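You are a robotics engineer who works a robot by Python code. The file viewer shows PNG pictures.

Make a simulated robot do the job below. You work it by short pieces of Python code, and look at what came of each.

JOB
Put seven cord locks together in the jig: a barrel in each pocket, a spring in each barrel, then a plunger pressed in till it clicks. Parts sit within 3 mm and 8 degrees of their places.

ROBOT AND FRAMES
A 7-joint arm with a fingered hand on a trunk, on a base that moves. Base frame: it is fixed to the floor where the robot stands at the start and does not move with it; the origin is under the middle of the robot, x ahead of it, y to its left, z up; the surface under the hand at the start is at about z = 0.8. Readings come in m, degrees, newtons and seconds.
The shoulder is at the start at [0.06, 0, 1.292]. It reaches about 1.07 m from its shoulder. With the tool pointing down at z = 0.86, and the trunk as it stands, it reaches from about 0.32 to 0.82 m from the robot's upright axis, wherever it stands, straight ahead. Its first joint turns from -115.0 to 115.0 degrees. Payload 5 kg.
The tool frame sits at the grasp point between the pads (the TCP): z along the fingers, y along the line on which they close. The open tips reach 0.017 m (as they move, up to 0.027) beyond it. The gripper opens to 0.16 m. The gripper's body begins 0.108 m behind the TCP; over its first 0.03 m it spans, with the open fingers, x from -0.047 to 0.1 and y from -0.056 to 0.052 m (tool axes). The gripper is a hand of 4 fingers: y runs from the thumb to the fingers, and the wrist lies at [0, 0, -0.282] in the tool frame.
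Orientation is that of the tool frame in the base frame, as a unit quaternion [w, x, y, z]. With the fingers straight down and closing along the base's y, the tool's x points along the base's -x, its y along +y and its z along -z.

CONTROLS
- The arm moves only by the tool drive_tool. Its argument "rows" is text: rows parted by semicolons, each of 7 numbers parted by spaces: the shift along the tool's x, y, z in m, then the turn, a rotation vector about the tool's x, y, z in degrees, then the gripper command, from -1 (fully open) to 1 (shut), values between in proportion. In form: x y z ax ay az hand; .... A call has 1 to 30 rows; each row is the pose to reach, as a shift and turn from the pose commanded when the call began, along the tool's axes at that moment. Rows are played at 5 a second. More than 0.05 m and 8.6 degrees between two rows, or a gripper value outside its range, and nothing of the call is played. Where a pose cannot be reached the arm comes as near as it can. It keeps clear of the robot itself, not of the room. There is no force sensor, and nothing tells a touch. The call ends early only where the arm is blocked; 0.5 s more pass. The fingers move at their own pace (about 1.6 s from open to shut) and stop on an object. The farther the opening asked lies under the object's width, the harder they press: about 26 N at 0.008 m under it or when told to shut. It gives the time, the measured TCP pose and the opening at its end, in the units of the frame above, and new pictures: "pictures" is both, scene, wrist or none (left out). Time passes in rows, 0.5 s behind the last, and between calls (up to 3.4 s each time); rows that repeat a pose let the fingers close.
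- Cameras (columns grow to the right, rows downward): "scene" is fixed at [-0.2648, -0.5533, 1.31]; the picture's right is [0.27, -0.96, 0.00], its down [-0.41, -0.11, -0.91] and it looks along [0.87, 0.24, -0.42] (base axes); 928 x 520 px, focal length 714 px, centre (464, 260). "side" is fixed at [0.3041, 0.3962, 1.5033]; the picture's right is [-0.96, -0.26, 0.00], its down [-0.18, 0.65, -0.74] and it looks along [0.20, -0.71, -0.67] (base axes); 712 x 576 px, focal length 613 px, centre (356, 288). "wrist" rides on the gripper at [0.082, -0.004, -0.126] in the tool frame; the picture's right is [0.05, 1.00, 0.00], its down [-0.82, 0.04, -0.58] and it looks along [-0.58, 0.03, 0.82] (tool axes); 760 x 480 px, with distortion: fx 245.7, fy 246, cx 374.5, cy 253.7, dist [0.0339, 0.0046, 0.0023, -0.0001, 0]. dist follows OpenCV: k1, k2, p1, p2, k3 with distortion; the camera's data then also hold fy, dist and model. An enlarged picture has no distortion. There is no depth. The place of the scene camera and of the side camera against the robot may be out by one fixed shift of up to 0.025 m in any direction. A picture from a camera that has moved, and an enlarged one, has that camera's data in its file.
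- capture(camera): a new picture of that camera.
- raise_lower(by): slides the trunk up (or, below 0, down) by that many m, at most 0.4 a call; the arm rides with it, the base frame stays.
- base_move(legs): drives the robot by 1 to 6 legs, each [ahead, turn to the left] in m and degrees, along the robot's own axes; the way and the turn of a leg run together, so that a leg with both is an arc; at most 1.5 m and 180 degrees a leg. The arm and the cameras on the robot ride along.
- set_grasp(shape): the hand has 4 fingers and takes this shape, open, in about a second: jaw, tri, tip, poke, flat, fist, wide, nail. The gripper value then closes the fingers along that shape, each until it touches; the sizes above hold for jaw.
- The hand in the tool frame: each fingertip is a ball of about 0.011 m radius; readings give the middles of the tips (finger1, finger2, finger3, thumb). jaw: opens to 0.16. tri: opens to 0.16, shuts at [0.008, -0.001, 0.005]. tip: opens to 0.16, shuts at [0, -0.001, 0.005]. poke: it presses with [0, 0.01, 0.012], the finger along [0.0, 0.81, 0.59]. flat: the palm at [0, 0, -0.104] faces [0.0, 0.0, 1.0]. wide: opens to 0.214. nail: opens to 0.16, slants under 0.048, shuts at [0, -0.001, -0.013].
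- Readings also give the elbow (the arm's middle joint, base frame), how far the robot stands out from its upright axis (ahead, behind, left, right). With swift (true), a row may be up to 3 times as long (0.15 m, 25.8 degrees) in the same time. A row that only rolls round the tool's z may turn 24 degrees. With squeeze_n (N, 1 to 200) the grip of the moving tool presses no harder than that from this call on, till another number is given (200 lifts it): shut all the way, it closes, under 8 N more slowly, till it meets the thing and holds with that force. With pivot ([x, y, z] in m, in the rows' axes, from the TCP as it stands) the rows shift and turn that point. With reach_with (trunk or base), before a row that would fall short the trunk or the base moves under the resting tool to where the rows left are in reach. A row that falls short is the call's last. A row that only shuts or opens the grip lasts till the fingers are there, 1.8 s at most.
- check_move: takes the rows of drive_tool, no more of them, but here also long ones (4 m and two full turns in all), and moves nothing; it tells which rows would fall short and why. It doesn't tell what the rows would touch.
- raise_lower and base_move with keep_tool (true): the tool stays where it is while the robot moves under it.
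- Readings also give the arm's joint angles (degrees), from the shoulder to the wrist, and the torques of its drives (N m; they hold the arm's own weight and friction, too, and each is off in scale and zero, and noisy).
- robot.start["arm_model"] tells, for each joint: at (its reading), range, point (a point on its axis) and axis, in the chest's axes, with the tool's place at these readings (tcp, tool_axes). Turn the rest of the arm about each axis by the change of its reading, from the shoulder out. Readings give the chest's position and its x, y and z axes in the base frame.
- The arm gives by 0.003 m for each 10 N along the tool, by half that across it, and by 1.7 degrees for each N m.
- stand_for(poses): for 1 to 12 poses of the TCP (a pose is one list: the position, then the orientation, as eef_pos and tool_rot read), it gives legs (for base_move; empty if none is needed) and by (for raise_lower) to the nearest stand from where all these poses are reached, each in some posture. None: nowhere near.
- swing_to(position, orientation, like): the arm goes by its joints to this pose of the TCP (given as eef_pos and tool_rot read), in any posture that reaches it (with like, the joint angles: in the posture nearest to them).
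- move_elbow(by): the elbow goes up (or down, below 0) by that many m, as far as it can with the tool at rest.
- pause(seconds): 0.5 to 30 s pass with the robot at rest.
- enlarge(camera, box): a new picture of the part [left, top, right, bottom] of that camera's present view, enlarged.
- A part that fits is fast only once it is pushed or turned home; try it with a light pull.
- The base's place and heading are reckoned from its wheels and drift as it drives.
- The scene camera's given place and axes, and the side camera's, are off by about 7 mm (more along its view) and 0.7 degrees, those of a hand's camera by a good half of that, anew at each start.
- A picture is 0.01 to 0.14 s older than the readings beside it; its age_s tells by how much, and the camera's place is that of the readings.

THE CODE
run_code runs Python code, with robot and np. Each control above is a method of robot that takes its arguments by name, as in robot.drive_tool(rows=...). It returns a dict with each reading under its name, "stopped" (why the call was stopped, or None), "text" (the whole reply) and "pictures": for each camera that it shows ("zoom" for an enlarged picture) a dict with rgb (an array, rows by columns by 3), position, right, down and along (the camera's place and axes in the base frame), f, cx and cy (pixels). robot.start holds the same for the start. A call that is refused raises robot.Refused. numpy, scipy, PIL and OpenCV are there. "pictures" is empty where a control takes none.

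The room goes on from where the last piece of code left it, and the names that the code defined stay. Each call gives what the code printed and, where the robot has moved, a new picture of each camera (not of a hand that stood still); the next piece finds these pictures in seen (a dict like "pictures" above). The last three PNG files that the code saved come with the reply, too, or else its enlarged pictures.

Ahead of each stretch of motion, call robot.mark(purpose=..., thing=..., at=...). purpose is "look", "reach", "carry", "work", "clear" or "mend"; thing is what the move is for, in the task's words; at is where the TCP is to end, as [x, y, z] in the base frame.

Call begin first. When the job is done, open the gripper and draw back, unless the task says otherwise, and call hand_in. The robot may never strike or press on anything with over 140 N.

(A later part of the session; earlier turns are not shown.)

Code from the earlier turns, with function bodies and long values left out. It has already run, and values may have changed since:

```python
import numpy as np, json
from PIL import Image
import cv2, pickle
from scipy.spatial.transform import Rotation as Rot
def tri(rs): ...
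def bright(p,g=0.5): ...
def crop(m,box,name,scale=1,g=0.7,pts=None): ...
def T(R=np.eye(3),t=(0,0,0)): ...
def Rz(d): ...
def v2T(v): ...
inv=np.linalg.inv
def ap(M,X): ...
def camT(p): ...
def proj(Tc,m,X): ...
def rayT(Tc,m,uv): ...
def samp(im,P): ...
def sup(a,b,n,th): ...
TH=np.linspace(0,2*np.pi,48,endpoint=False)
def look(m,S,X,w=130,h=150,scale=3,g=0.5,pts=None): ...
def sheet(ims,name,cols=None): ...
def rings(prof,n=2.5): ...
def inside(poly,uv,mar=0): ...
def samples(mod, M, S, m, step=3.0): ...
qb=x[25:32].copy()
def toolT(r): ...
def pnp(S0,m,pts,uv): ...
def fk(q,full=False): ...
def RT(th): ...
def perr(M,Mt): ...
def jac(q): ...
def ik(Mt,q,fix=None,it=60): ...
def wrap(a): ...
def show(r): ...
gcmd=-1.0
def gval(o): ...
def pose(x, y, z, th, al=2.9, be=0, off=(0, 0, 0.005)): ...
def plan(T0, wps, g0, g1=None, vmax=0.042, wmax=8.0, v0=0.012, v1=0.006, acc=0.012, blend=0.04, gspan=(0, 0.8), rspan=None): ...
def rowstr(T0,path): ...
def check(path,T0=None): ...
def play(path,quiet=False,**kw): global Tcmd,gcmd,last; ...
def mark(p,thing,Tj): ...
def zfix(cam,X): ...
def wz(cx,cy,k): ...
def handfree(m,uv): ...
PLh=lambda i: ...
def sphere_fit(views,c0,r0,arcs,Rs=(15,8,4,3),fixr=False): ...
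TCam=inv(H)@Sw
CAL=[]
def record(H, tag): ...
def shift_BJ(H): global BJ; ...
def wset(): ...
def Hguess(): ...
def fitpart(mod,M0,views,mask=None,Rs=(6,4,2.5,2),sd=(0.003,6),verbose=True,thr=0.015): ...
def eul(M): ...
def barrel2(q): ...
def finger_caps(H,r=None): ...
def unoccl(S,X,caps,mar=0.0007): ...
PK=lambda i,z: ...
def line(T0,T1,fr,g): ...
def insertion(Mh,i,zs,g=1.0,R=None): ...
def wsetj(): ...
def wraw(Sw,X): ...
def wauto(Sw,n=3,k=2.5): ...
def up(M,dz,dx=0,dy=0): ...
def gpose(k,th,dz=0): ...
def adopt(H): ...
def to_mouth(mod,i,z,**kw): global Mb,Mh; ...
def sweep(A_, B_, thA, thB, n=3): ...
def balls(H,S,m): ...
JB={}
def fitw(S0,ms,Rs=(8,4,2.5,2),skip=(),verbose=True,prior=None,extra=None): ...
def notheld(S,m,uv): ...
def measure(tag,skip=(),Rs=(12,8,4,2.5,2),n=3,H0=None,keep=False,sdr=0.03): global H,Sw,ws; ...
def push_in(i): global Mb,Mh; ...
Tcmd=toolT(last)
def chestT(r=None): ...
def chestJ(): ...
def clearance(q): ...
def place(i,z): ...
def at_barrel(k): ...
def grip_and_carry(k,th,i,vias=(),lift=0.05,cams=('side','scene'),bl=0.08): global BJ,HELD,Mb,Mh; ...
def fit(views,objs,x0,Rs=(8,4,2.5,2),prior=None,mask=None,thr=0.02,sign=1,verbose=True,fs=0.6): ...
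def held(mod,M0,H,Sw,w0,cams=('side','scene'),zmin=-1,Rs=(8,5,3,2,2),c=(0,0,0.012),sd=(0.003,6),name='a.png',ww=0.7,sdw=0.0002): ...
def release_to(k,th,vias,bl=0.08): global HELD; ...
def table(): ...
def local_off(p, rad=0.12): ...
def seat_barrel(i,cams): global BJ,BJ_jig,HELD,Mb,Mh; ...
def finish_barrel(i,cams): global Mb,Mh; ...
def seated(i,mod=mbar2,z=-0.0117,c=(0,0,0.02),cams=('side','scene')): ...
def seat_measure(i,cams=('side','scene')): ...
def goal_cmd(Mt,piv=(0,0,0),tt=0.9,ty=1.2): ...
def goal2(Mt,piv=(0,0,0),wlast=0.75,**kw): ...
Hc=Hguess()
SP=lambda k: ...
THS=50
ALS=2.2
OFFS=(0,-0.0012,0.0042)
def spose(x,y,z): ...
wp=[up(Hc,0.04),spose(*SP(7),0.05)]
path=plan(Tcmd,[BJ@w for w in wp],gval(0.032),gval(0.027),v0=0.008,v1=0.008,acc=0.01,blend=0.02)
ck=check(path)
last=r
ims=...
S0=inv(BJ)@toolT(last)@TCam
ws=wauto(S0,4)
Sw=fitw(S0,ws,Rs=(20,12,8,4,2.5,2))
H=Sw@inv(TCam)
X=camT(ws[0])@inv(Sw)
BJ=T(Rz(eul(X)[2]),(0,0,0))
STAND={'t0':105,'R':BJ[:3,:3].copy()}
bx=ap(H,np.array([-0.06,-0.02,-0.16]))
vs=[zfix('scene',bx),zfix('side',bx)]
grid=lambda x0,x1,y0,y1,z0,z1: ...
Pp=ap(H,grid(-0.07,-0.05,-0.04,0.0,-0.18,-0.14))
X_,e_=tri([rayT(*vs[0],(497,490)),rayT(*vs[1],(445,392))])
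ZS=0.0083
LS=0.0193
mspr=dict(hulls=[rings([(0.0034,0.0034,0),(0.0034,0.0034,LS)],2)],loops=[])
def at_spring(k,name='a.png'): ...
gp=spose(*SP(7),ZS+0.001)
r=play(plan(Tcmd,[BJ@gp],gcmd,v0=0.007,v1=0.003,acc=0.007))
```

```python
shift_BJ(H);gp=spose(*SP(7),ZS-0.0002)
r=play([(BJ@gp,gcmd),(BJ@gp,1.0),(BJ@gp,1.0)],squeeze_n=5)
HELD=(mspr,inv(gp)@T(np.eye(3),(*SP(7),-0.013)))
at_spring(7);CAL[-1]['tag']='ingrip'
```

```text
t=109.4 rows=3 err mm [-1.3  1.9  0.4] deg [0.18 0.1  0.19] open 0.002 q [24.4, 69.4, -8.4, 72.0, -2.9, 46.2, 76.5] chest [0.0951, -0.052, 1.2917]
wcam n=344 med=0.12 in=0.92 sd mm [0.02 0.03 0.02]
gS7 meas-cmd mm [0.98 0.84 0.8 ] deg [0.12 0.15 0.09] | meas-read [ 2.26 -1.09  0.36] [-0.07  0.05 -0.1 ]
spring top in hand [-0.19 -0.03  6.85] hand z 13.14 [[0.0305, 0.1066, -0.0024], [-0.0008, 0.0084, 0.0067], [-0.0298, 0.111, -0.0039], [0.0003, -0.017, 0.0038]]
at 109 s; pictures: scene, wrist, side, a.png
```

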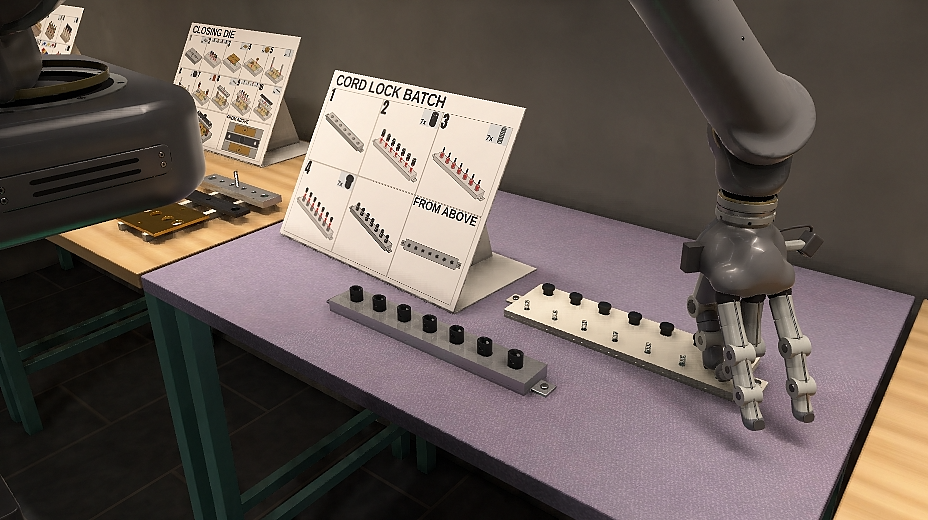

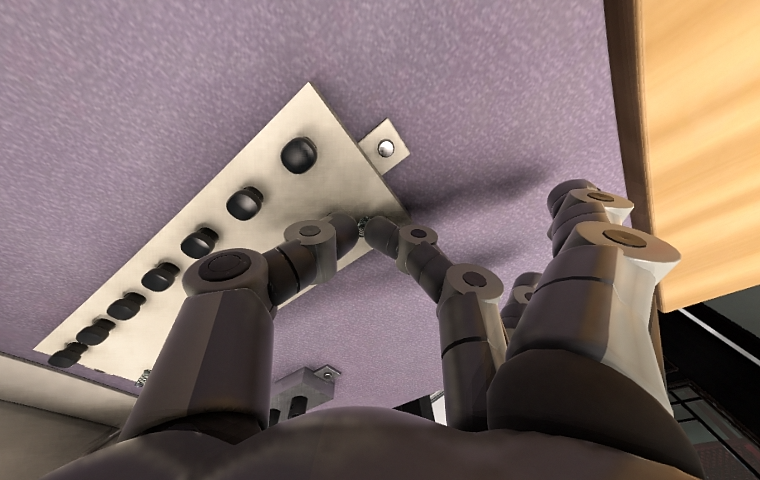

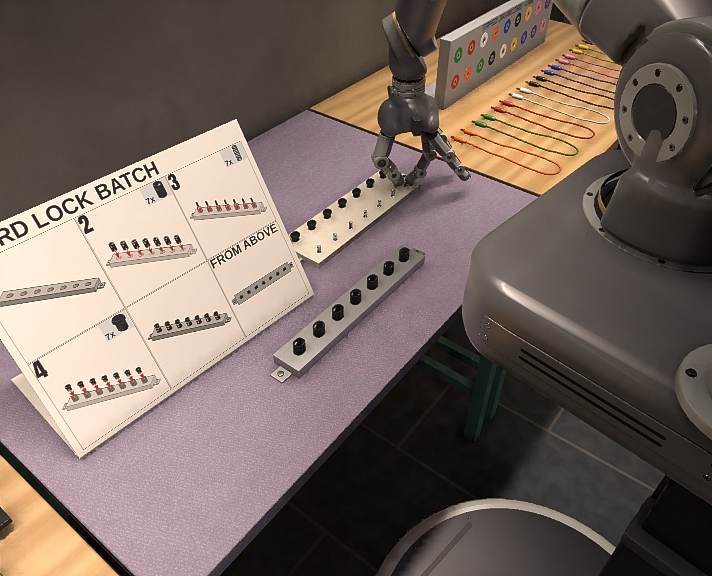

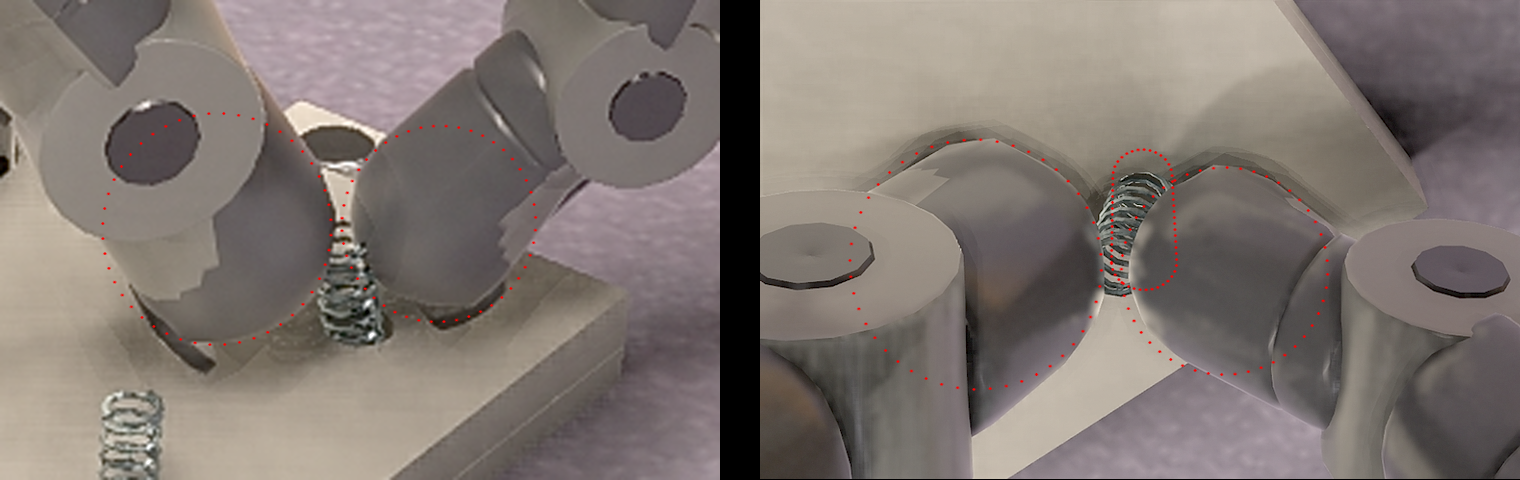

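```python
mark('carry','spring',spose(0,-0.135,0.033))
r=play([(up(Tcmd,dz),1.0) for dz in(0.002,0.005,0.010,0.018,0.026)])
def spring_look(tag,name='a.png',extra=None):
    e=measure(tag,n=2);print('hand',(H[:3,3]*1000).round(2),last['fingertips'])
    c=ap(H,[0,-0.001,0.014]);S,m=zfix('side',c);S2,m2=zfix('scene',c);spring_look.v=[(Sw,ws[0]),(S,m),(S2,m2)]
    sheet([look(ws[0],Sw,c,260,260,2,0.7),look(m,S,c,130,130,4,0.7),look(m2,S2,c,173,173,3,0.7)],name)
spring_look('liftS7')
```

```text
t=110.9 rows=5 err mm [-4.1  0.8 -2.2] deg [0.1  0.34 0.19] open 0.0023 q [24.0, 66.7, -9.0, 73.5, -3.4, 47.7, 76.0] chest [0.0952, -0.0524, 1.2917]
wcam n=337 med=0.12 in=0.93 sd mm [0.03 0.04 0.04]
liftS7 meas-cmd mm [ 0.44 -0.52 -1.98] deg [-0.02  0.38  0.08] | meas-read [ 4.5  -1.3   0.18] [-0.12  0.04 -0.11]
hand [ 131.78 -336.31   36.37] [[0.03, 0.1009, 0.0008], [-0.0008, 0.0084, 0.0067], [-0.0301, 0.1109, -0.0048], [0.0003, -0.017, 0.0038]]
at 111 s; pictures: scene, wrist, side, a.png
```

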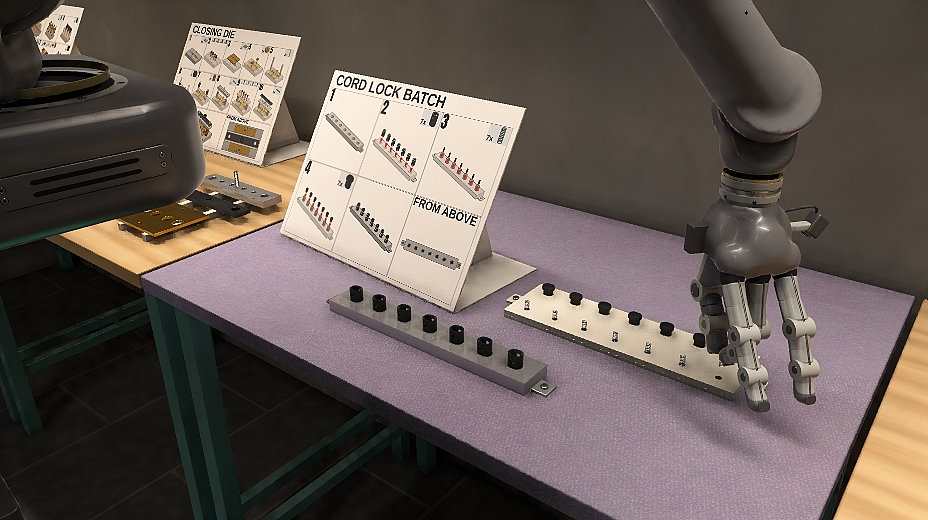

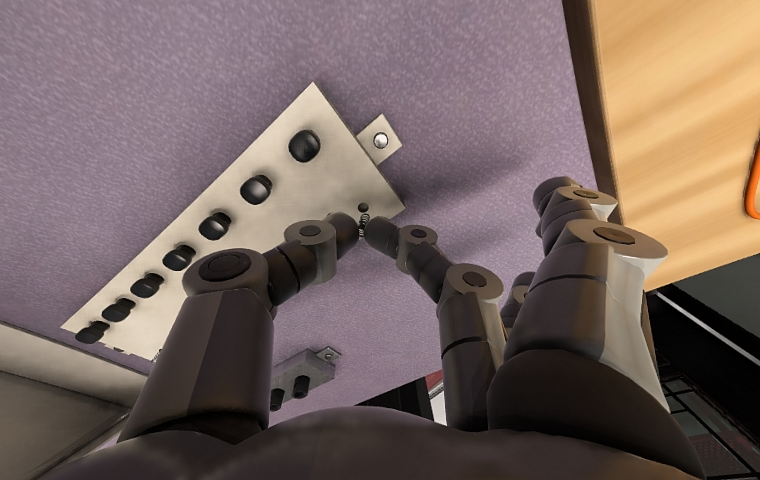

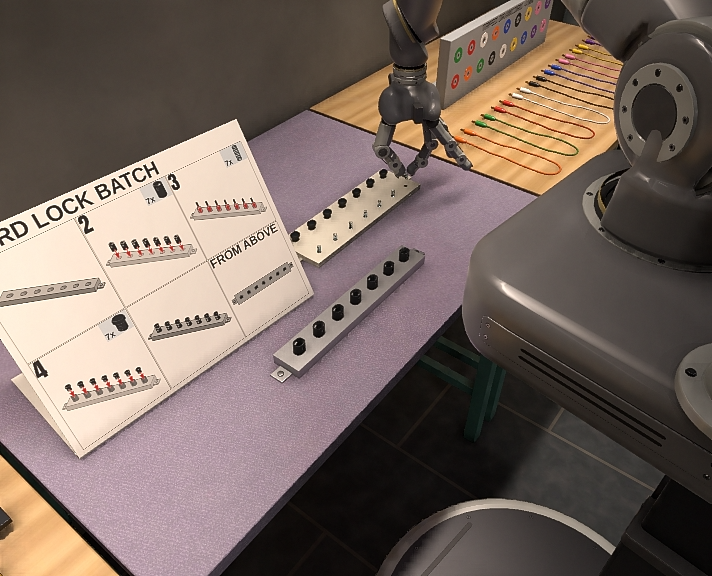

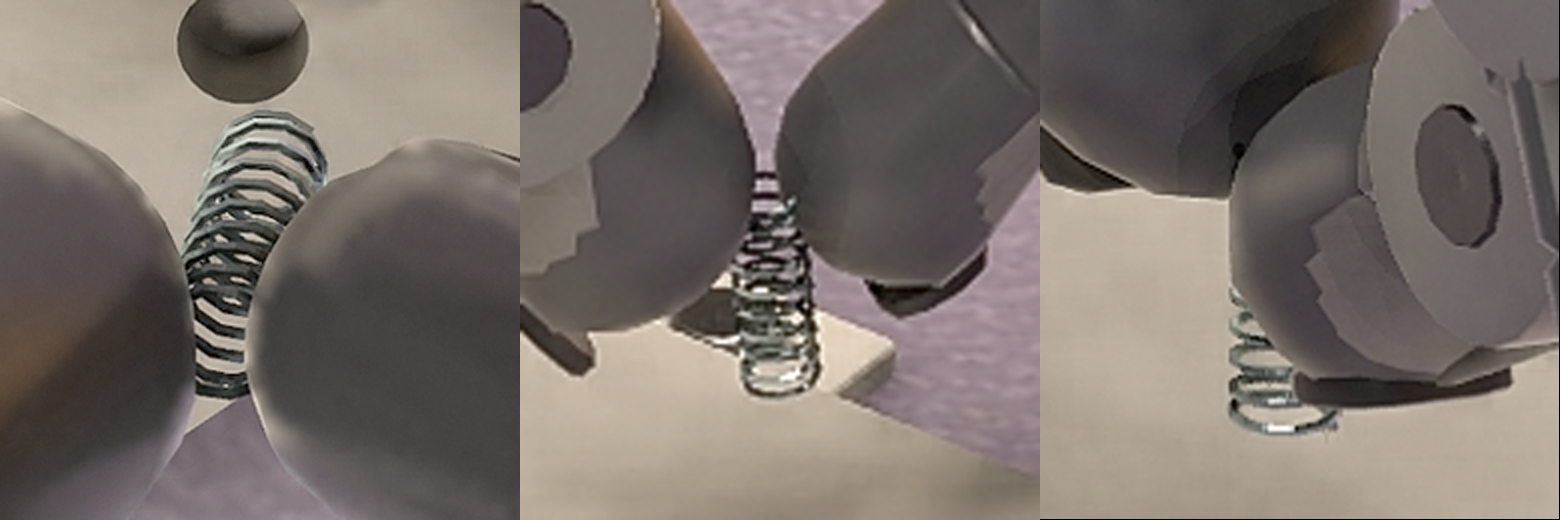

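```python
def texture(m):
    # spring wire = fine texture: dark blob image from local contrast
    g=cv2.cvtColor(m['rgb'],cv2.COLOR_RGB2GRAY).astype(np.float32)/255
    k=max(3,int(round(m['pxmm']*1.5))|1);se=cv2.getStructuringElement(cv2.MORPH_ELLIPSE,(k,k))
    op=cv2.morphologyEx(g,cv2.MORPH_OPEN,cv2.getStructuringElement(cv2.MORPH_ELLIPSE,(k+2,k+2)))
    return dict(rgb=np.repeat((op*255).astype(np.uint8)[...,None],3,2),f=m['f'],cx=m['cx'],cy=m['cy'],rs=m['pxmm']/5,step=2.0)
def axisT(foot,top):
    z=(top-foot)/np.linalg.norm(top-foot);ax=np.cross([0,0,1.],z);return T(Rot.from_rotvec(ax/max(np.linalg.norm(ax),1e-9)*np.arccos(z[2])).as_matrix(),foot)
def spring_fit(views,name='a.png',M0=None,zmin=-1):
    ft=np.array(last['fingertips']);yc=(ft[1][1]-0.011+ft[3][1]+0.013)/2
    top=ap(H,[0,yc,0.0068]);vs=[]
    for S,m in views:
        m['pxmm']=m['f']/np.linalg.norm(top-S[:3,3])/1000;vs.append((S,texture(m)))
    caps=finger_caps(H);best=None
    starts=[M0] if M0 is not None else [axisT(ap(H,[0,yc+dy,0.0068+LS]),top) for dy in(-0.0015,0.0008,0.003)]
    for M1 in starts:
        def pr(y):
            M=M1@v2T(np.r_[y,0]);return (ap(M,[0,0,LS])-top)@H[:3,:3]/(0.0007,0.0004,0.0007)
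        x=fit(vs,lambda x:[(mspr,M1@v2T(np.r_[x,0]),range(len(vs)))],np.zeros(5),Rs=(7,4,3,2),prior=pr,mask=lambda oi,v,p,X,own:unoccl(vs[v][0],X,caps,0.0002)&(X[:,2]>zmin),verbose=False,thr=0.01,fs=1.0)
        sco=sum((abs(e)<1.5).sum() for e in fit.r)
        if best is None or sco>best[0]: best=(sco,M1@v2T(np.r_[x,0]),[len(e) for e in fit.r])
    M=best[1];c=ap(M,[0,0,0.008])
    print('spring foot',(M[:3,3]*1000).round(2),'tilt',np.degrees(np.arccos(M[2,2])).round(1),'| in hand foot',(ap(inv(H),M[:3,3])*1000).round(2),'top',(ap(inv(H),ap(M,[0,0,LS]))*1000).round(2),best[0],best[2])
    if name: sheet([look(m,S,c,int(m['pxmm']*36),int(m['pxmm']*36),12/m['pxmm'],0.7,pts=samples(mspr,M,S,m,m['pxmm']*0.8)[3]) for S,m in views],name)
    return M
Ms=spring_fit(spring_look.v)
```

```text
spring foot [ 131.27 -336.78   11.39] tilt 10.8 | in hand foot [ 0.04 -0.39 24.98] top [-0.36 -3.18  5.89] 98 [56, 32, 33]
at 111 s; pictures: a.png
```

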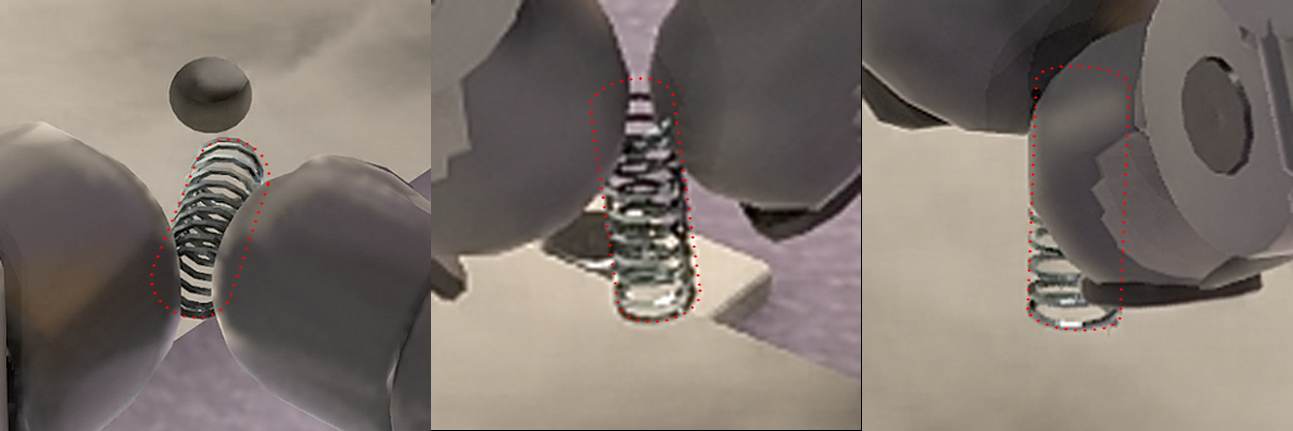

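```python
def upright_hand(Ms,Hh,foot,frac=0.9):
    z=Ms[:3,2];ax=np.cross(z,[0,0,1.]);R=Rot.from_rotvec(ax/max(np.linalg.norm(ax),1e-9)*np.arccos(np.clip(z[2],-1,1))*frac).as_matrix()
    Hn=T(R@Hh[:3,:3]);Hn[:3,3]=np.array(foot)-Hn[:3,:3]@ap(inv(Hh),Ms[:3,3]);return Hn
Mh=inv(H)@Ms;HELD=(mspr,Mh)
BJ=T(STAND['R'],local_off(H[:3,3])[0])
mouth=lambda i,z:np.r_[ap(JB[i],[0,0,qb[2]])[:2],z]
tgt=upright_hand(Ms,H,mouth(7,0.0215))
wp=[up(Hguess(),0.022,-0.012,0.018),up(tgt,0.014),tgt]
path=plan(Tcmd,[BJ@w for w in wp],1.0,v0=0.008,v1=0.004,acc=0.008,blend=0.015);ck=check(path);print(len(path),ck[:22]);assert ck.startswith('every')
r=play(path)
spring_look('hovS7',name=None);Ms=spring_fit(spring_look.v[:2],M0=H@Mh);print(mouth(7,0.018)*1000)
```

```text
10 every row is in reach

t=113.4 rows=10 err mm [-3.9  0.9  0.3] deg [0.42 0.44 0.09] open 0.0023 q [30.3, 48.1, 5.3, 120.3, 11.3, 15.0, 77.7] chest [0.0952, -0.0522, 1.2917]
wcam n=156 med=0.07 in=0.90 sd mm [0.04 0.05 0.04]
hovS7 meas-cmd mm [-0.61 -0.39  1.06] deg [ 0.15  0.37 -0.01] | meas-read [ 3.25 -1.26  0.76] [-0.27 -0.06 -0.09]
hand [  -2.95 -138.81   47.29] [[0.03, 0.1009, 0.0008], [-0.0008, 0.0084, 0.0067], [-0.0301, 0.1109, -0.0048], [0.0003, -0.017, 0.0038]]
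Traceback (most recent call last):
  File "code65", line 11, in <module>
    spring_look('hovS7',name=None);Ms=spring_fit(spring_look.v[:2],M0=H@Mh);print(mouth(7,0.018)*1000)
    ~~~~~~~~~~~^^^^^^^^^^^^^^^^^^^
  File "code63", line 6, in spring_look
    sheet([look(ws[0],Sw,c,260,260,2,0.7),look(m,S,c,130,130,4,0.7),look(m2,S2,c,173,173,3,0.7)],name)
    ~~~~~^^^^^^^^^^^^^^^^^^^^^^^^^^^^^^^^^^^^^^^^^^^^^^^^^^^^^^^^^^^^^^^^^^^^^^^^^^^^^^^^^^^^^^^^^^^^^
  File "code10", line 9, in sheet
    Image.fromarray(o).save(name)
    ~~~~~~~~~~~~~~~~~~~~~~~^^^^^^
ValueError: unknown file extension:
at 113 s; pictures: scene, wrist, side, 389_zoom.png, 390_zoom.png, 391_zoom.png
```

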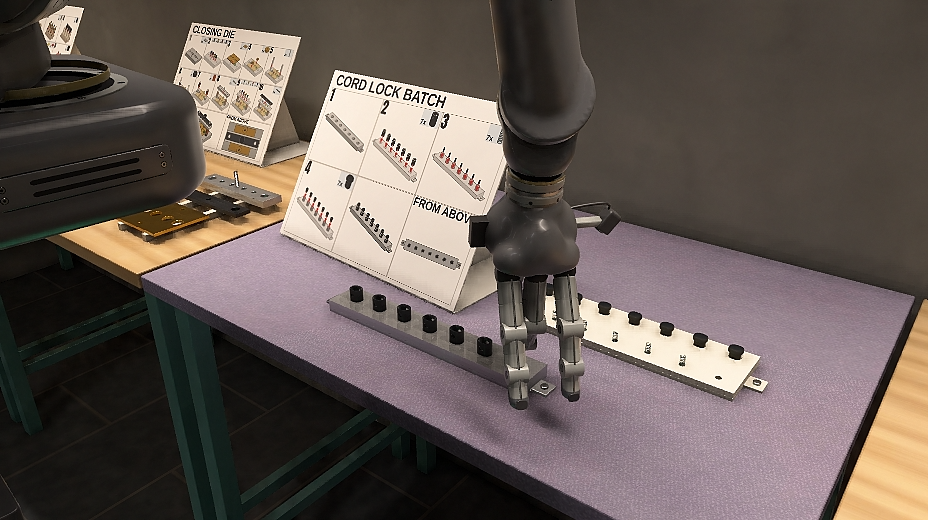

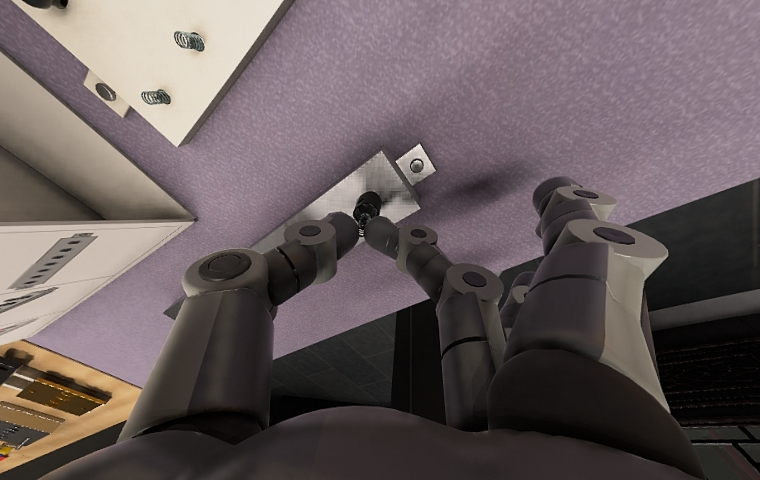

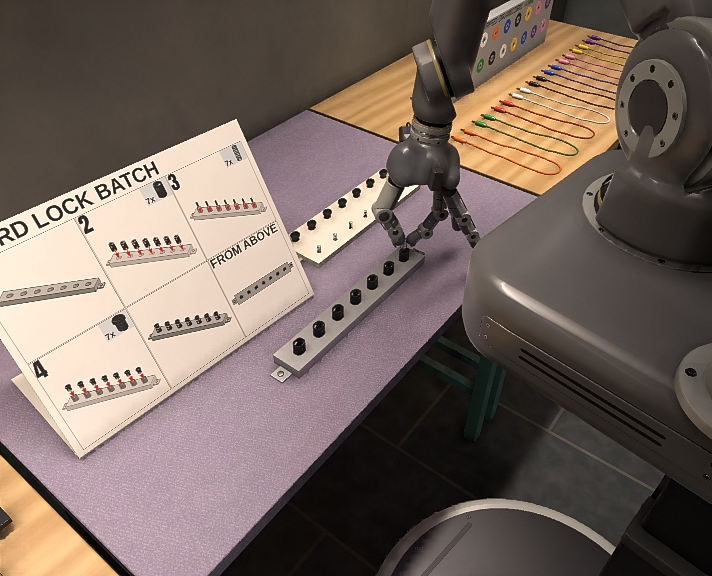

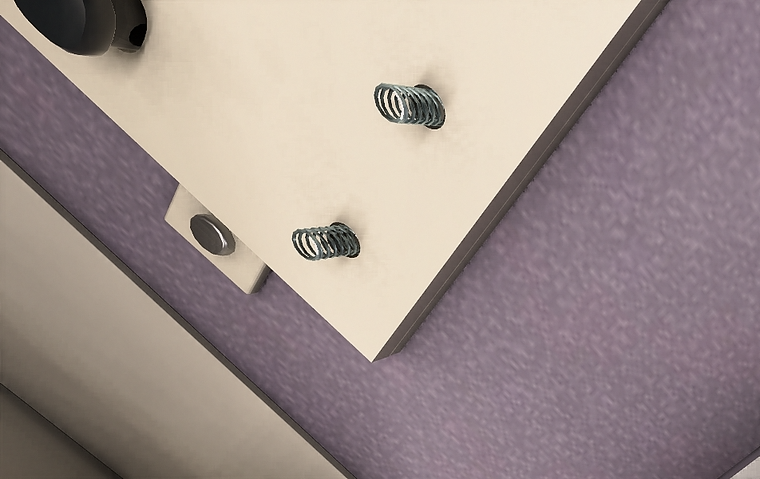

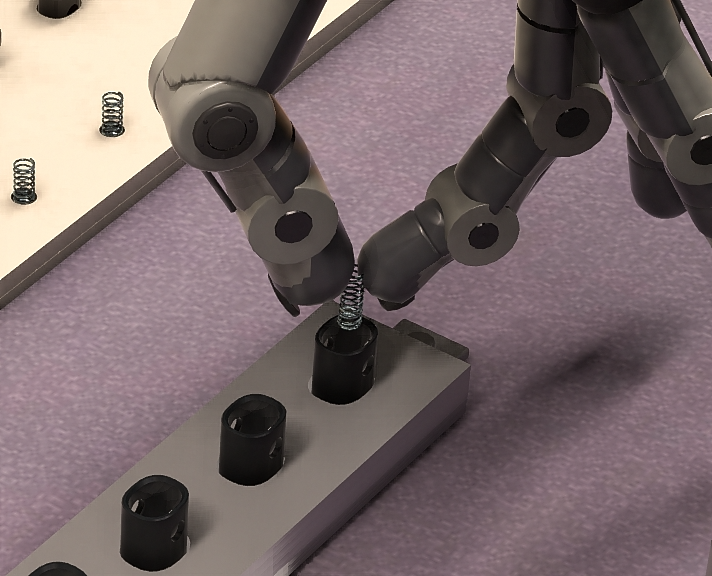

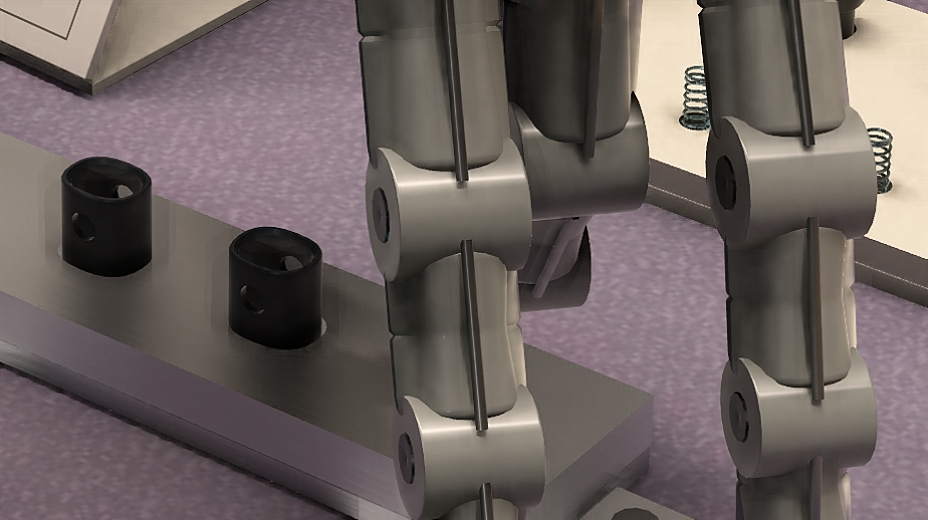

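```python
def spring_look(tag,M=None,name='a.png',i=None,meas=True):
    if meas: e=measure(tag,n=2)
    c=ap(H,[0,-0.001,0.02]);spring_look.v=[(Sw,ws[0]),zfix('side',c)];ims=[]
    for S,m in spring_look.v:
        m['pxmm']=m['f']/np.linalg.norm(c-S[:3,3])/1000
        ims.append(look(m,S,c,int(m['pxmm']*40),int(m['pxmm']*40),12/m['pxmm'],0.55,pts=None if M is None else samples(mspr,H@M,S,m,m['pxmm']*0.8)[3]))
    if M is not None and i is not None: print('foot - mouth mm',(((H@M)[:3,3]-mouth(i,0.018))*1000).round(2),'tilt',np.degrees(np.arccos((H@M)[2,2])).round(1),'opening',last['opening'])
    if name: sheet(ims,name)
spring_look('hovS7',Mh,i=7,meas=False)
```

```text
foot - mouth mm [-0.77 -0.32  4.55] tilt 1.2 opening 0.0023
at 113 s; pictures: a.png
```

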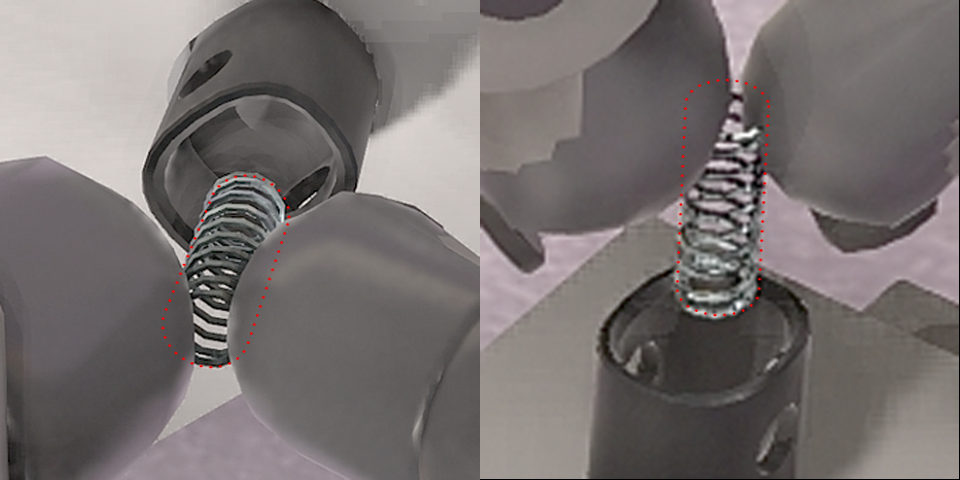

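```python
def shifted(d,wlast=0.7):
    # command for a pure shift d (jig frame) of the measured hand
    m,n=local_off(H[:3,3]);now=Tcmd[:3,3]-STAND['R']@H[:3,3]
    G_=Tcmd.copy();G_[:3,3]+=STAND['R']@np.array(d)+(m-now)*(1-wlast);return G_
d=mouth(7,0.0143)-(H@Mh)[:3,3]
G1=shifted(d*np.array([1,1,0.45]));G2=shifted(d*np.array([1,1,0.85]));G3=shifted(d)
play([(G1,1.0),(G2,1.0),(G3,1.0),(G3,1.0)],quiet=True)
mark('clear','spring',inv(BJ)@up(G3,0.025))
play([(G3,gval(0.027))]);HELD=None
spring_look('inS7')
```

```text
t=115.8 rows=1 err mm [-2.8  0.8  0.3] deg [0.42 0.44 0.09] open 0.0255 q [30.2, 49.4, 5.4, 119.7, 11.7, 14.2, 77.8] chest [0.0952, -0.0523, 1.2916]
wcam n=133 med=0.09 in=0.95 sd mm [0.04 0.05 0.04]
inS7 meas-cmd mm [-0.06 -0.07  0.99] deg [0.19 0.39 0.02] | meas-read [ 2.71 -0.85  0.74] [-0.24 -0.05 -0.07]
at 116 s; pictures: scene, wrist, side, a.png
```

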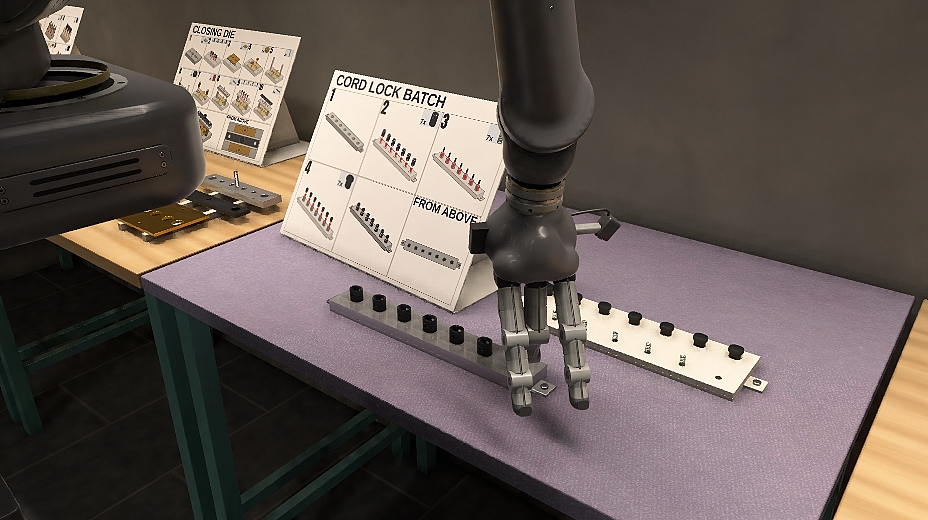

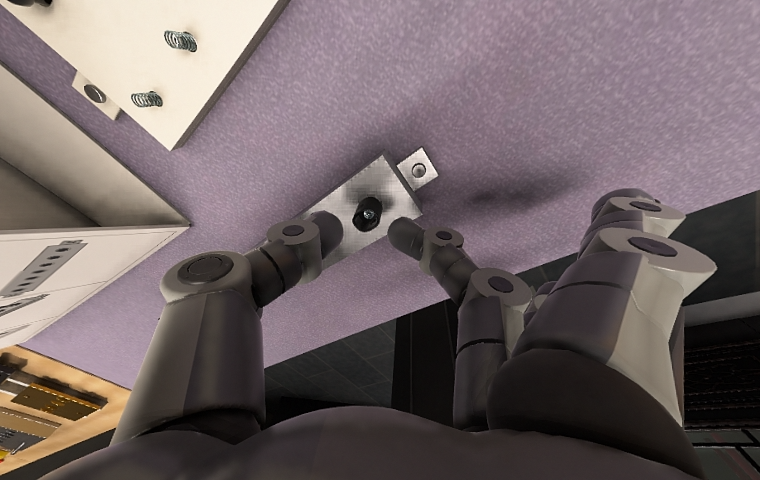

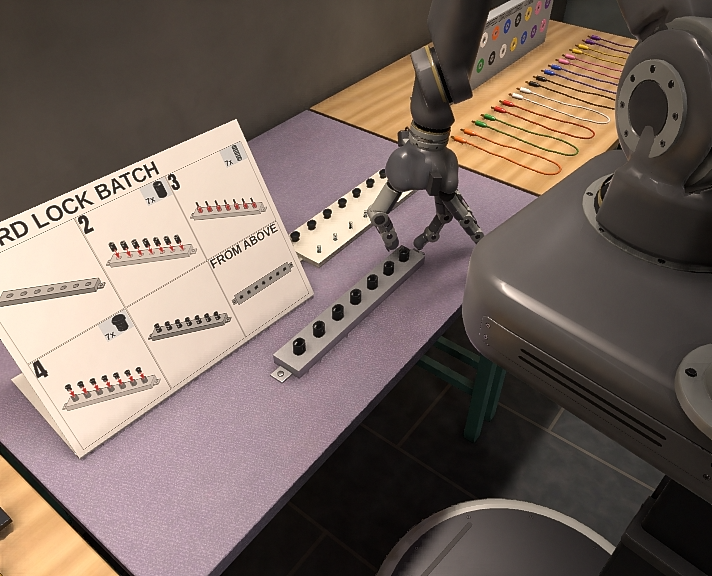

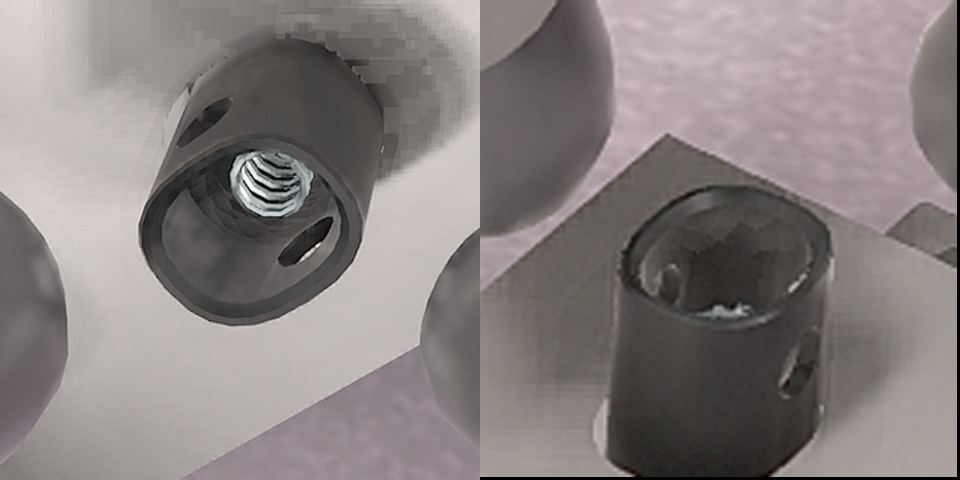

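```python
def spring_in(i,S=None,m=None,name='a.png'):
    S=Sw if S is None else S;m=ws[0] if m is None else m
    g=cv2.GaussianBlur(m['rgb'].astype(np.float32).mean(2),(0,0),0.8)[...,None]
    c=mouth(i,0);v=c-S[:3,3];e=np.array([-v[1],v[0],0]);e/=np.linalg.norm(e);best=None
    t=np.linspace(0,2*np.pi,60,endpoint=False);cs=np.c_[np.cos(t),np.sin(t),0*t]
    rim=proj(S,m,ap(JB[i],sup(0.0059,0.0074,2.5,TH)+(0,0,qb[2]-0.001)))
    for z in np.arange(0.004,0.020,0.00025):
        for l in np.arange(-0.003,0.00301,0.00025):
            p=c+e*l+(0,0,z);a=proj(S,m,p+0.00305*cs);b_=proj(S,m,p+0.0039*cs)
            ok=inside(rim,b_[::3],0).repeat(3)
            if ok.sum()<24: continue
            d=(samp(g,a[None])-samp(g,b_[None]))[0,:,0][ok];s=np.percentile(d,30)*np.sqrt(ok.mean())
            if best is None or s>best[0]: best=(s,z,l,a)
    print('spring in barrel %d: top z %.2f mm, sideways %.2f mm, score %.0f'%(i,best[1]*1000,best[2]*1000,best[0]))
    im=look(m,S,c+(0,0,0.012),240,240,2,0.6,pts=best[3][::2])
    if name: Image.fromarray(im).save(name)
    return im
_=spring_in(7,name='b.png')
OFFS=(0,-0.0026,0.0042)
def goto_spring(k,vias=()):
    global BJ
    Hc=Hguess();B0=BJ.copy();gp=spose(*SP(k),ZS+0.0012)
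    BJ=T(STAND['R'],local_off(gp[:3,3],0.16)[0])
    wp=[B0@up(Hc,0.016)]+[BJ@w for w in list(vias)+[up(gp,0.04),gp]]
    path=plan(Tcmd,wp,gcmd,v0=0.008,v1=0.003,acc=0.009,blend=[0.012]+[0.05]*len(vias)+[0.022]);ck=check(path);assert ck.startswith('every'),ck
    mark('reach','spring',gp);play(path);at_spring(k)
goto_spring(6)
```

```text
spring in barrel 7: top z 8.00 mm, sideways 0.50 mm, score 70
t=118.2 rows=10 err mm [-2.9  0.5  0. ] deg [0.12 0.45 0.13] open 0.0258 q [20.6, 66.4, -8.8, 79.0, -0.9, 41.8, 80.1] chest [0.0952, -0.0523, 1.2917]
wcam n=362 med=0.17 in=0.90 sd mm [0.02 0.03 0.02]
gS6 meas-cmd mm [-0.72 -0.05  0.  ] deg [ 0.01  0.4  -0.04] | meas-read [ 2.22 -0.57 -0.03] [-0.11 -0.05 -0.17]
spring top in hand [ 0.56 -3.26  7.36] hand z 13.8 [[0.0302, 0.1244, -0.0147], [0.0004, 0.0236, 0.0067], [-0.0305, 0.1242, -0.0141], [0.0, -0.0257, 0.0032]]
at 118 s; pictures: scene, wrist, side, b.png, a.png
```

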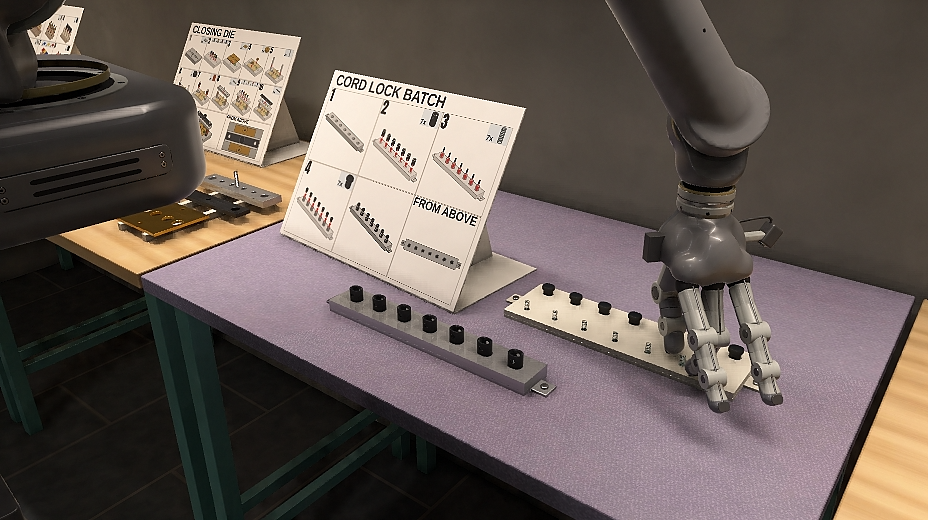

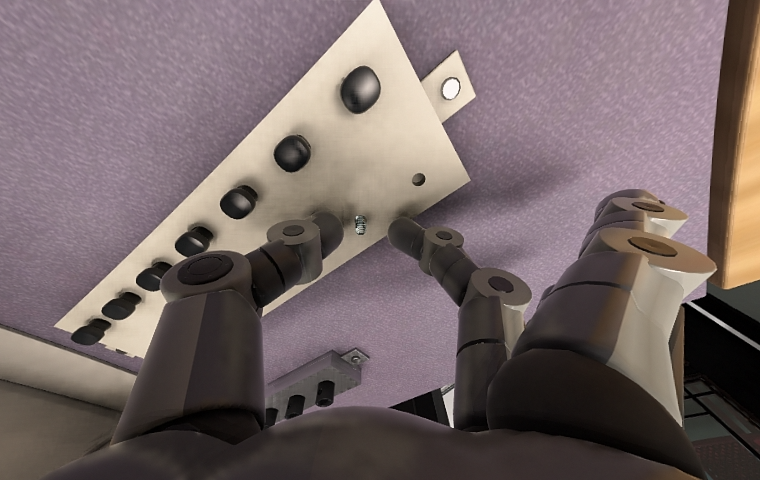

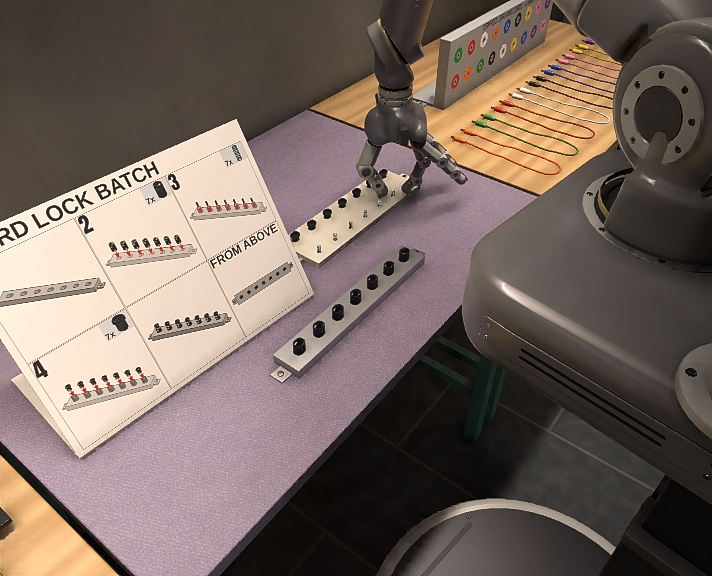

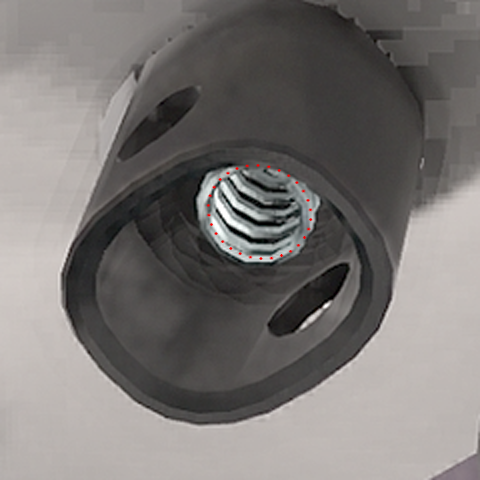

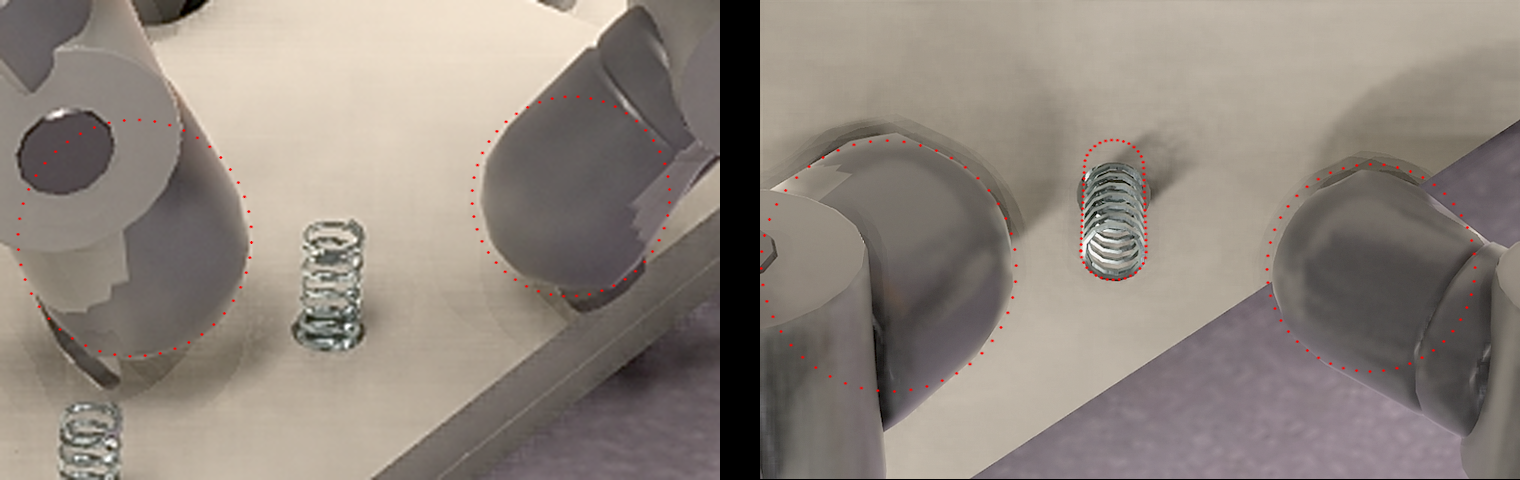

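```python
def grip_spring(k):
    global HELD
    gp=spose(*SP(k),ZS+0.0006);G_=shifted(gp[:3,3]-H[:3,3],1.0)
    r=play([(G_,gcmd),(G_,1.0),(G_,1.0)],squeeze_n=5,quiet=True);print(r['opening'],r['fingertips'])
    w=wz(365,228,6);grip_spring.im=bright(w,0.7)[60:420,200:560];return gp
def carry_spring(k,i,gp,vias=()):
    global HELD,Mh,Ms,BJ
    Mh=inv(gp)@T(np.eye(3),(*SP(k),-0.013));HELD=(mspr,Mh)
    tgt=up(T(gp[:3,:3],mouth(i,0.034)-gp[:3,:3]@Mh[:3,3]),0)
    BJ=T(STAND['R'],local_off(tgt[:3,3],0.16)[0])
    lift=[(up(Tcmd,dz),1.0) for dz in(0.002,0.006,0.013)]
    wp=[up(Tcmd,0.042)]+[BJ@v for v in vias]+[BJ@up(tgt,0.003)]
    path=lift+plan(lift[-1][0],wp,1.0,v0=0.012,v1=0.005,acc=0.009,blend=[0.02]+[0.05]*len(vias));ck=check(path);assert ck.startswith('every'),ck
    mark('carry','spring',up(tgt,-0.02));play(path)
    spring_look('hovS%d'%i,name=None);Ms=spring_fit(spring_look.v);Mh=inv(H)@Ms;HELD=(mspr,Mh)
gp=grip_spring(6);Image.fromarray(grip_spring.im).save('b.png')
assert last['opening']>0.0008
carry_spring(6,6,gp)
```

```text
0.0006 [[0.0305, 0.1057, -0.0011], [0.0, 0.0098, 0.008], [-0.0294, 0.1074, -0.0015], [-0.0002, -0.0152, 0.0041]]
Traceback (most recent call last):
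  File "code69", line 17, in <module>
    assert last['opening']>0.0008
           ^^^^^^^^^^^^^^^^^^^^^^
AssertionError
at 120 s; pictures: scene, wrist, side, b.png
```

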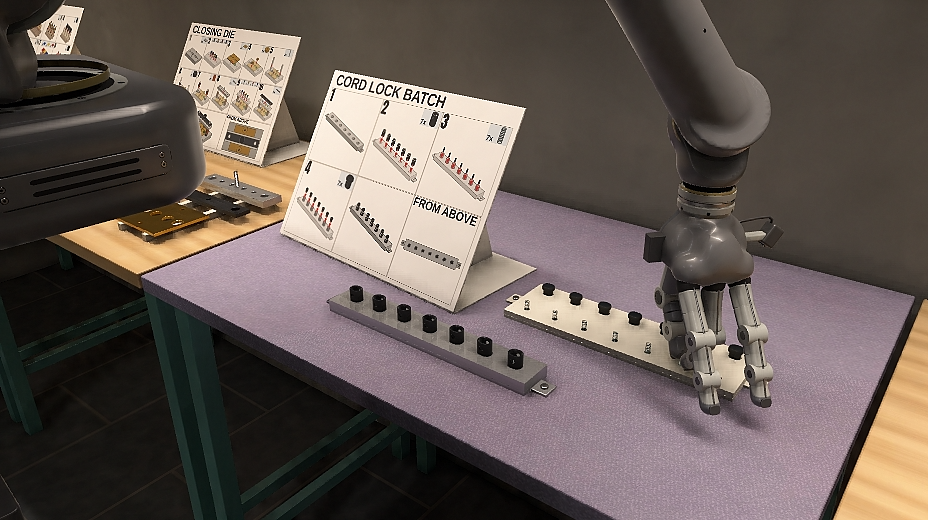

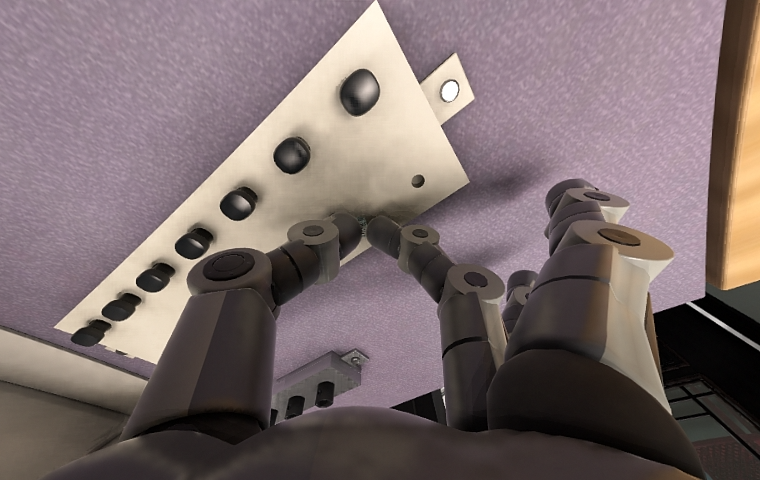

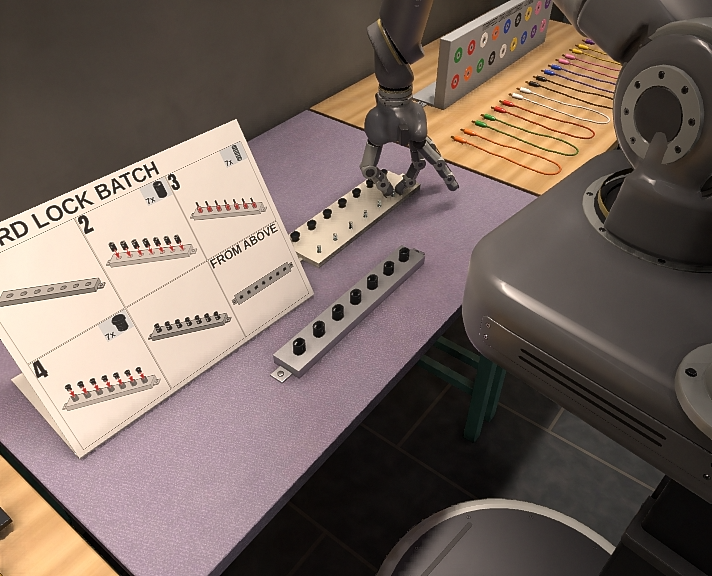

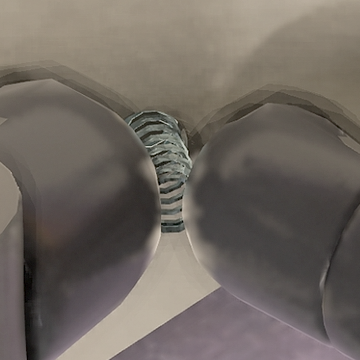

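```python
carry_spring(6,6,gp)
```

```text
t=123.4 rows=13 err mm [-3.1 -0.6  1.7] deg [0.08 0.23 0.03] open 0.0002 q [5.9, 44.9, -7.9, 123.8, 11.5, 15.3, 92.7] chest [0.0952, -0.0523, 1.2917]
wcam n=166 med=0.11 in=0.97 sd mm [0.05 0.05 0.04]
hovS6 meas-cmd mm [ 0.54 -0.14  0.18] deg [ 0.03  0.29 -0.09] | meas-read [ 3.59  0.48 -1.51] [-0.05  0.07 -0.12]
spring foot [ -0.9  -90.16  37.53] tilt 0.7 | in hand foot [-0.41 -2.7  25.76] top [-0.27 -1.84  6.48] 35 [30, 11]
at 123 s; pictures: scene, wrist, side, a.png
```

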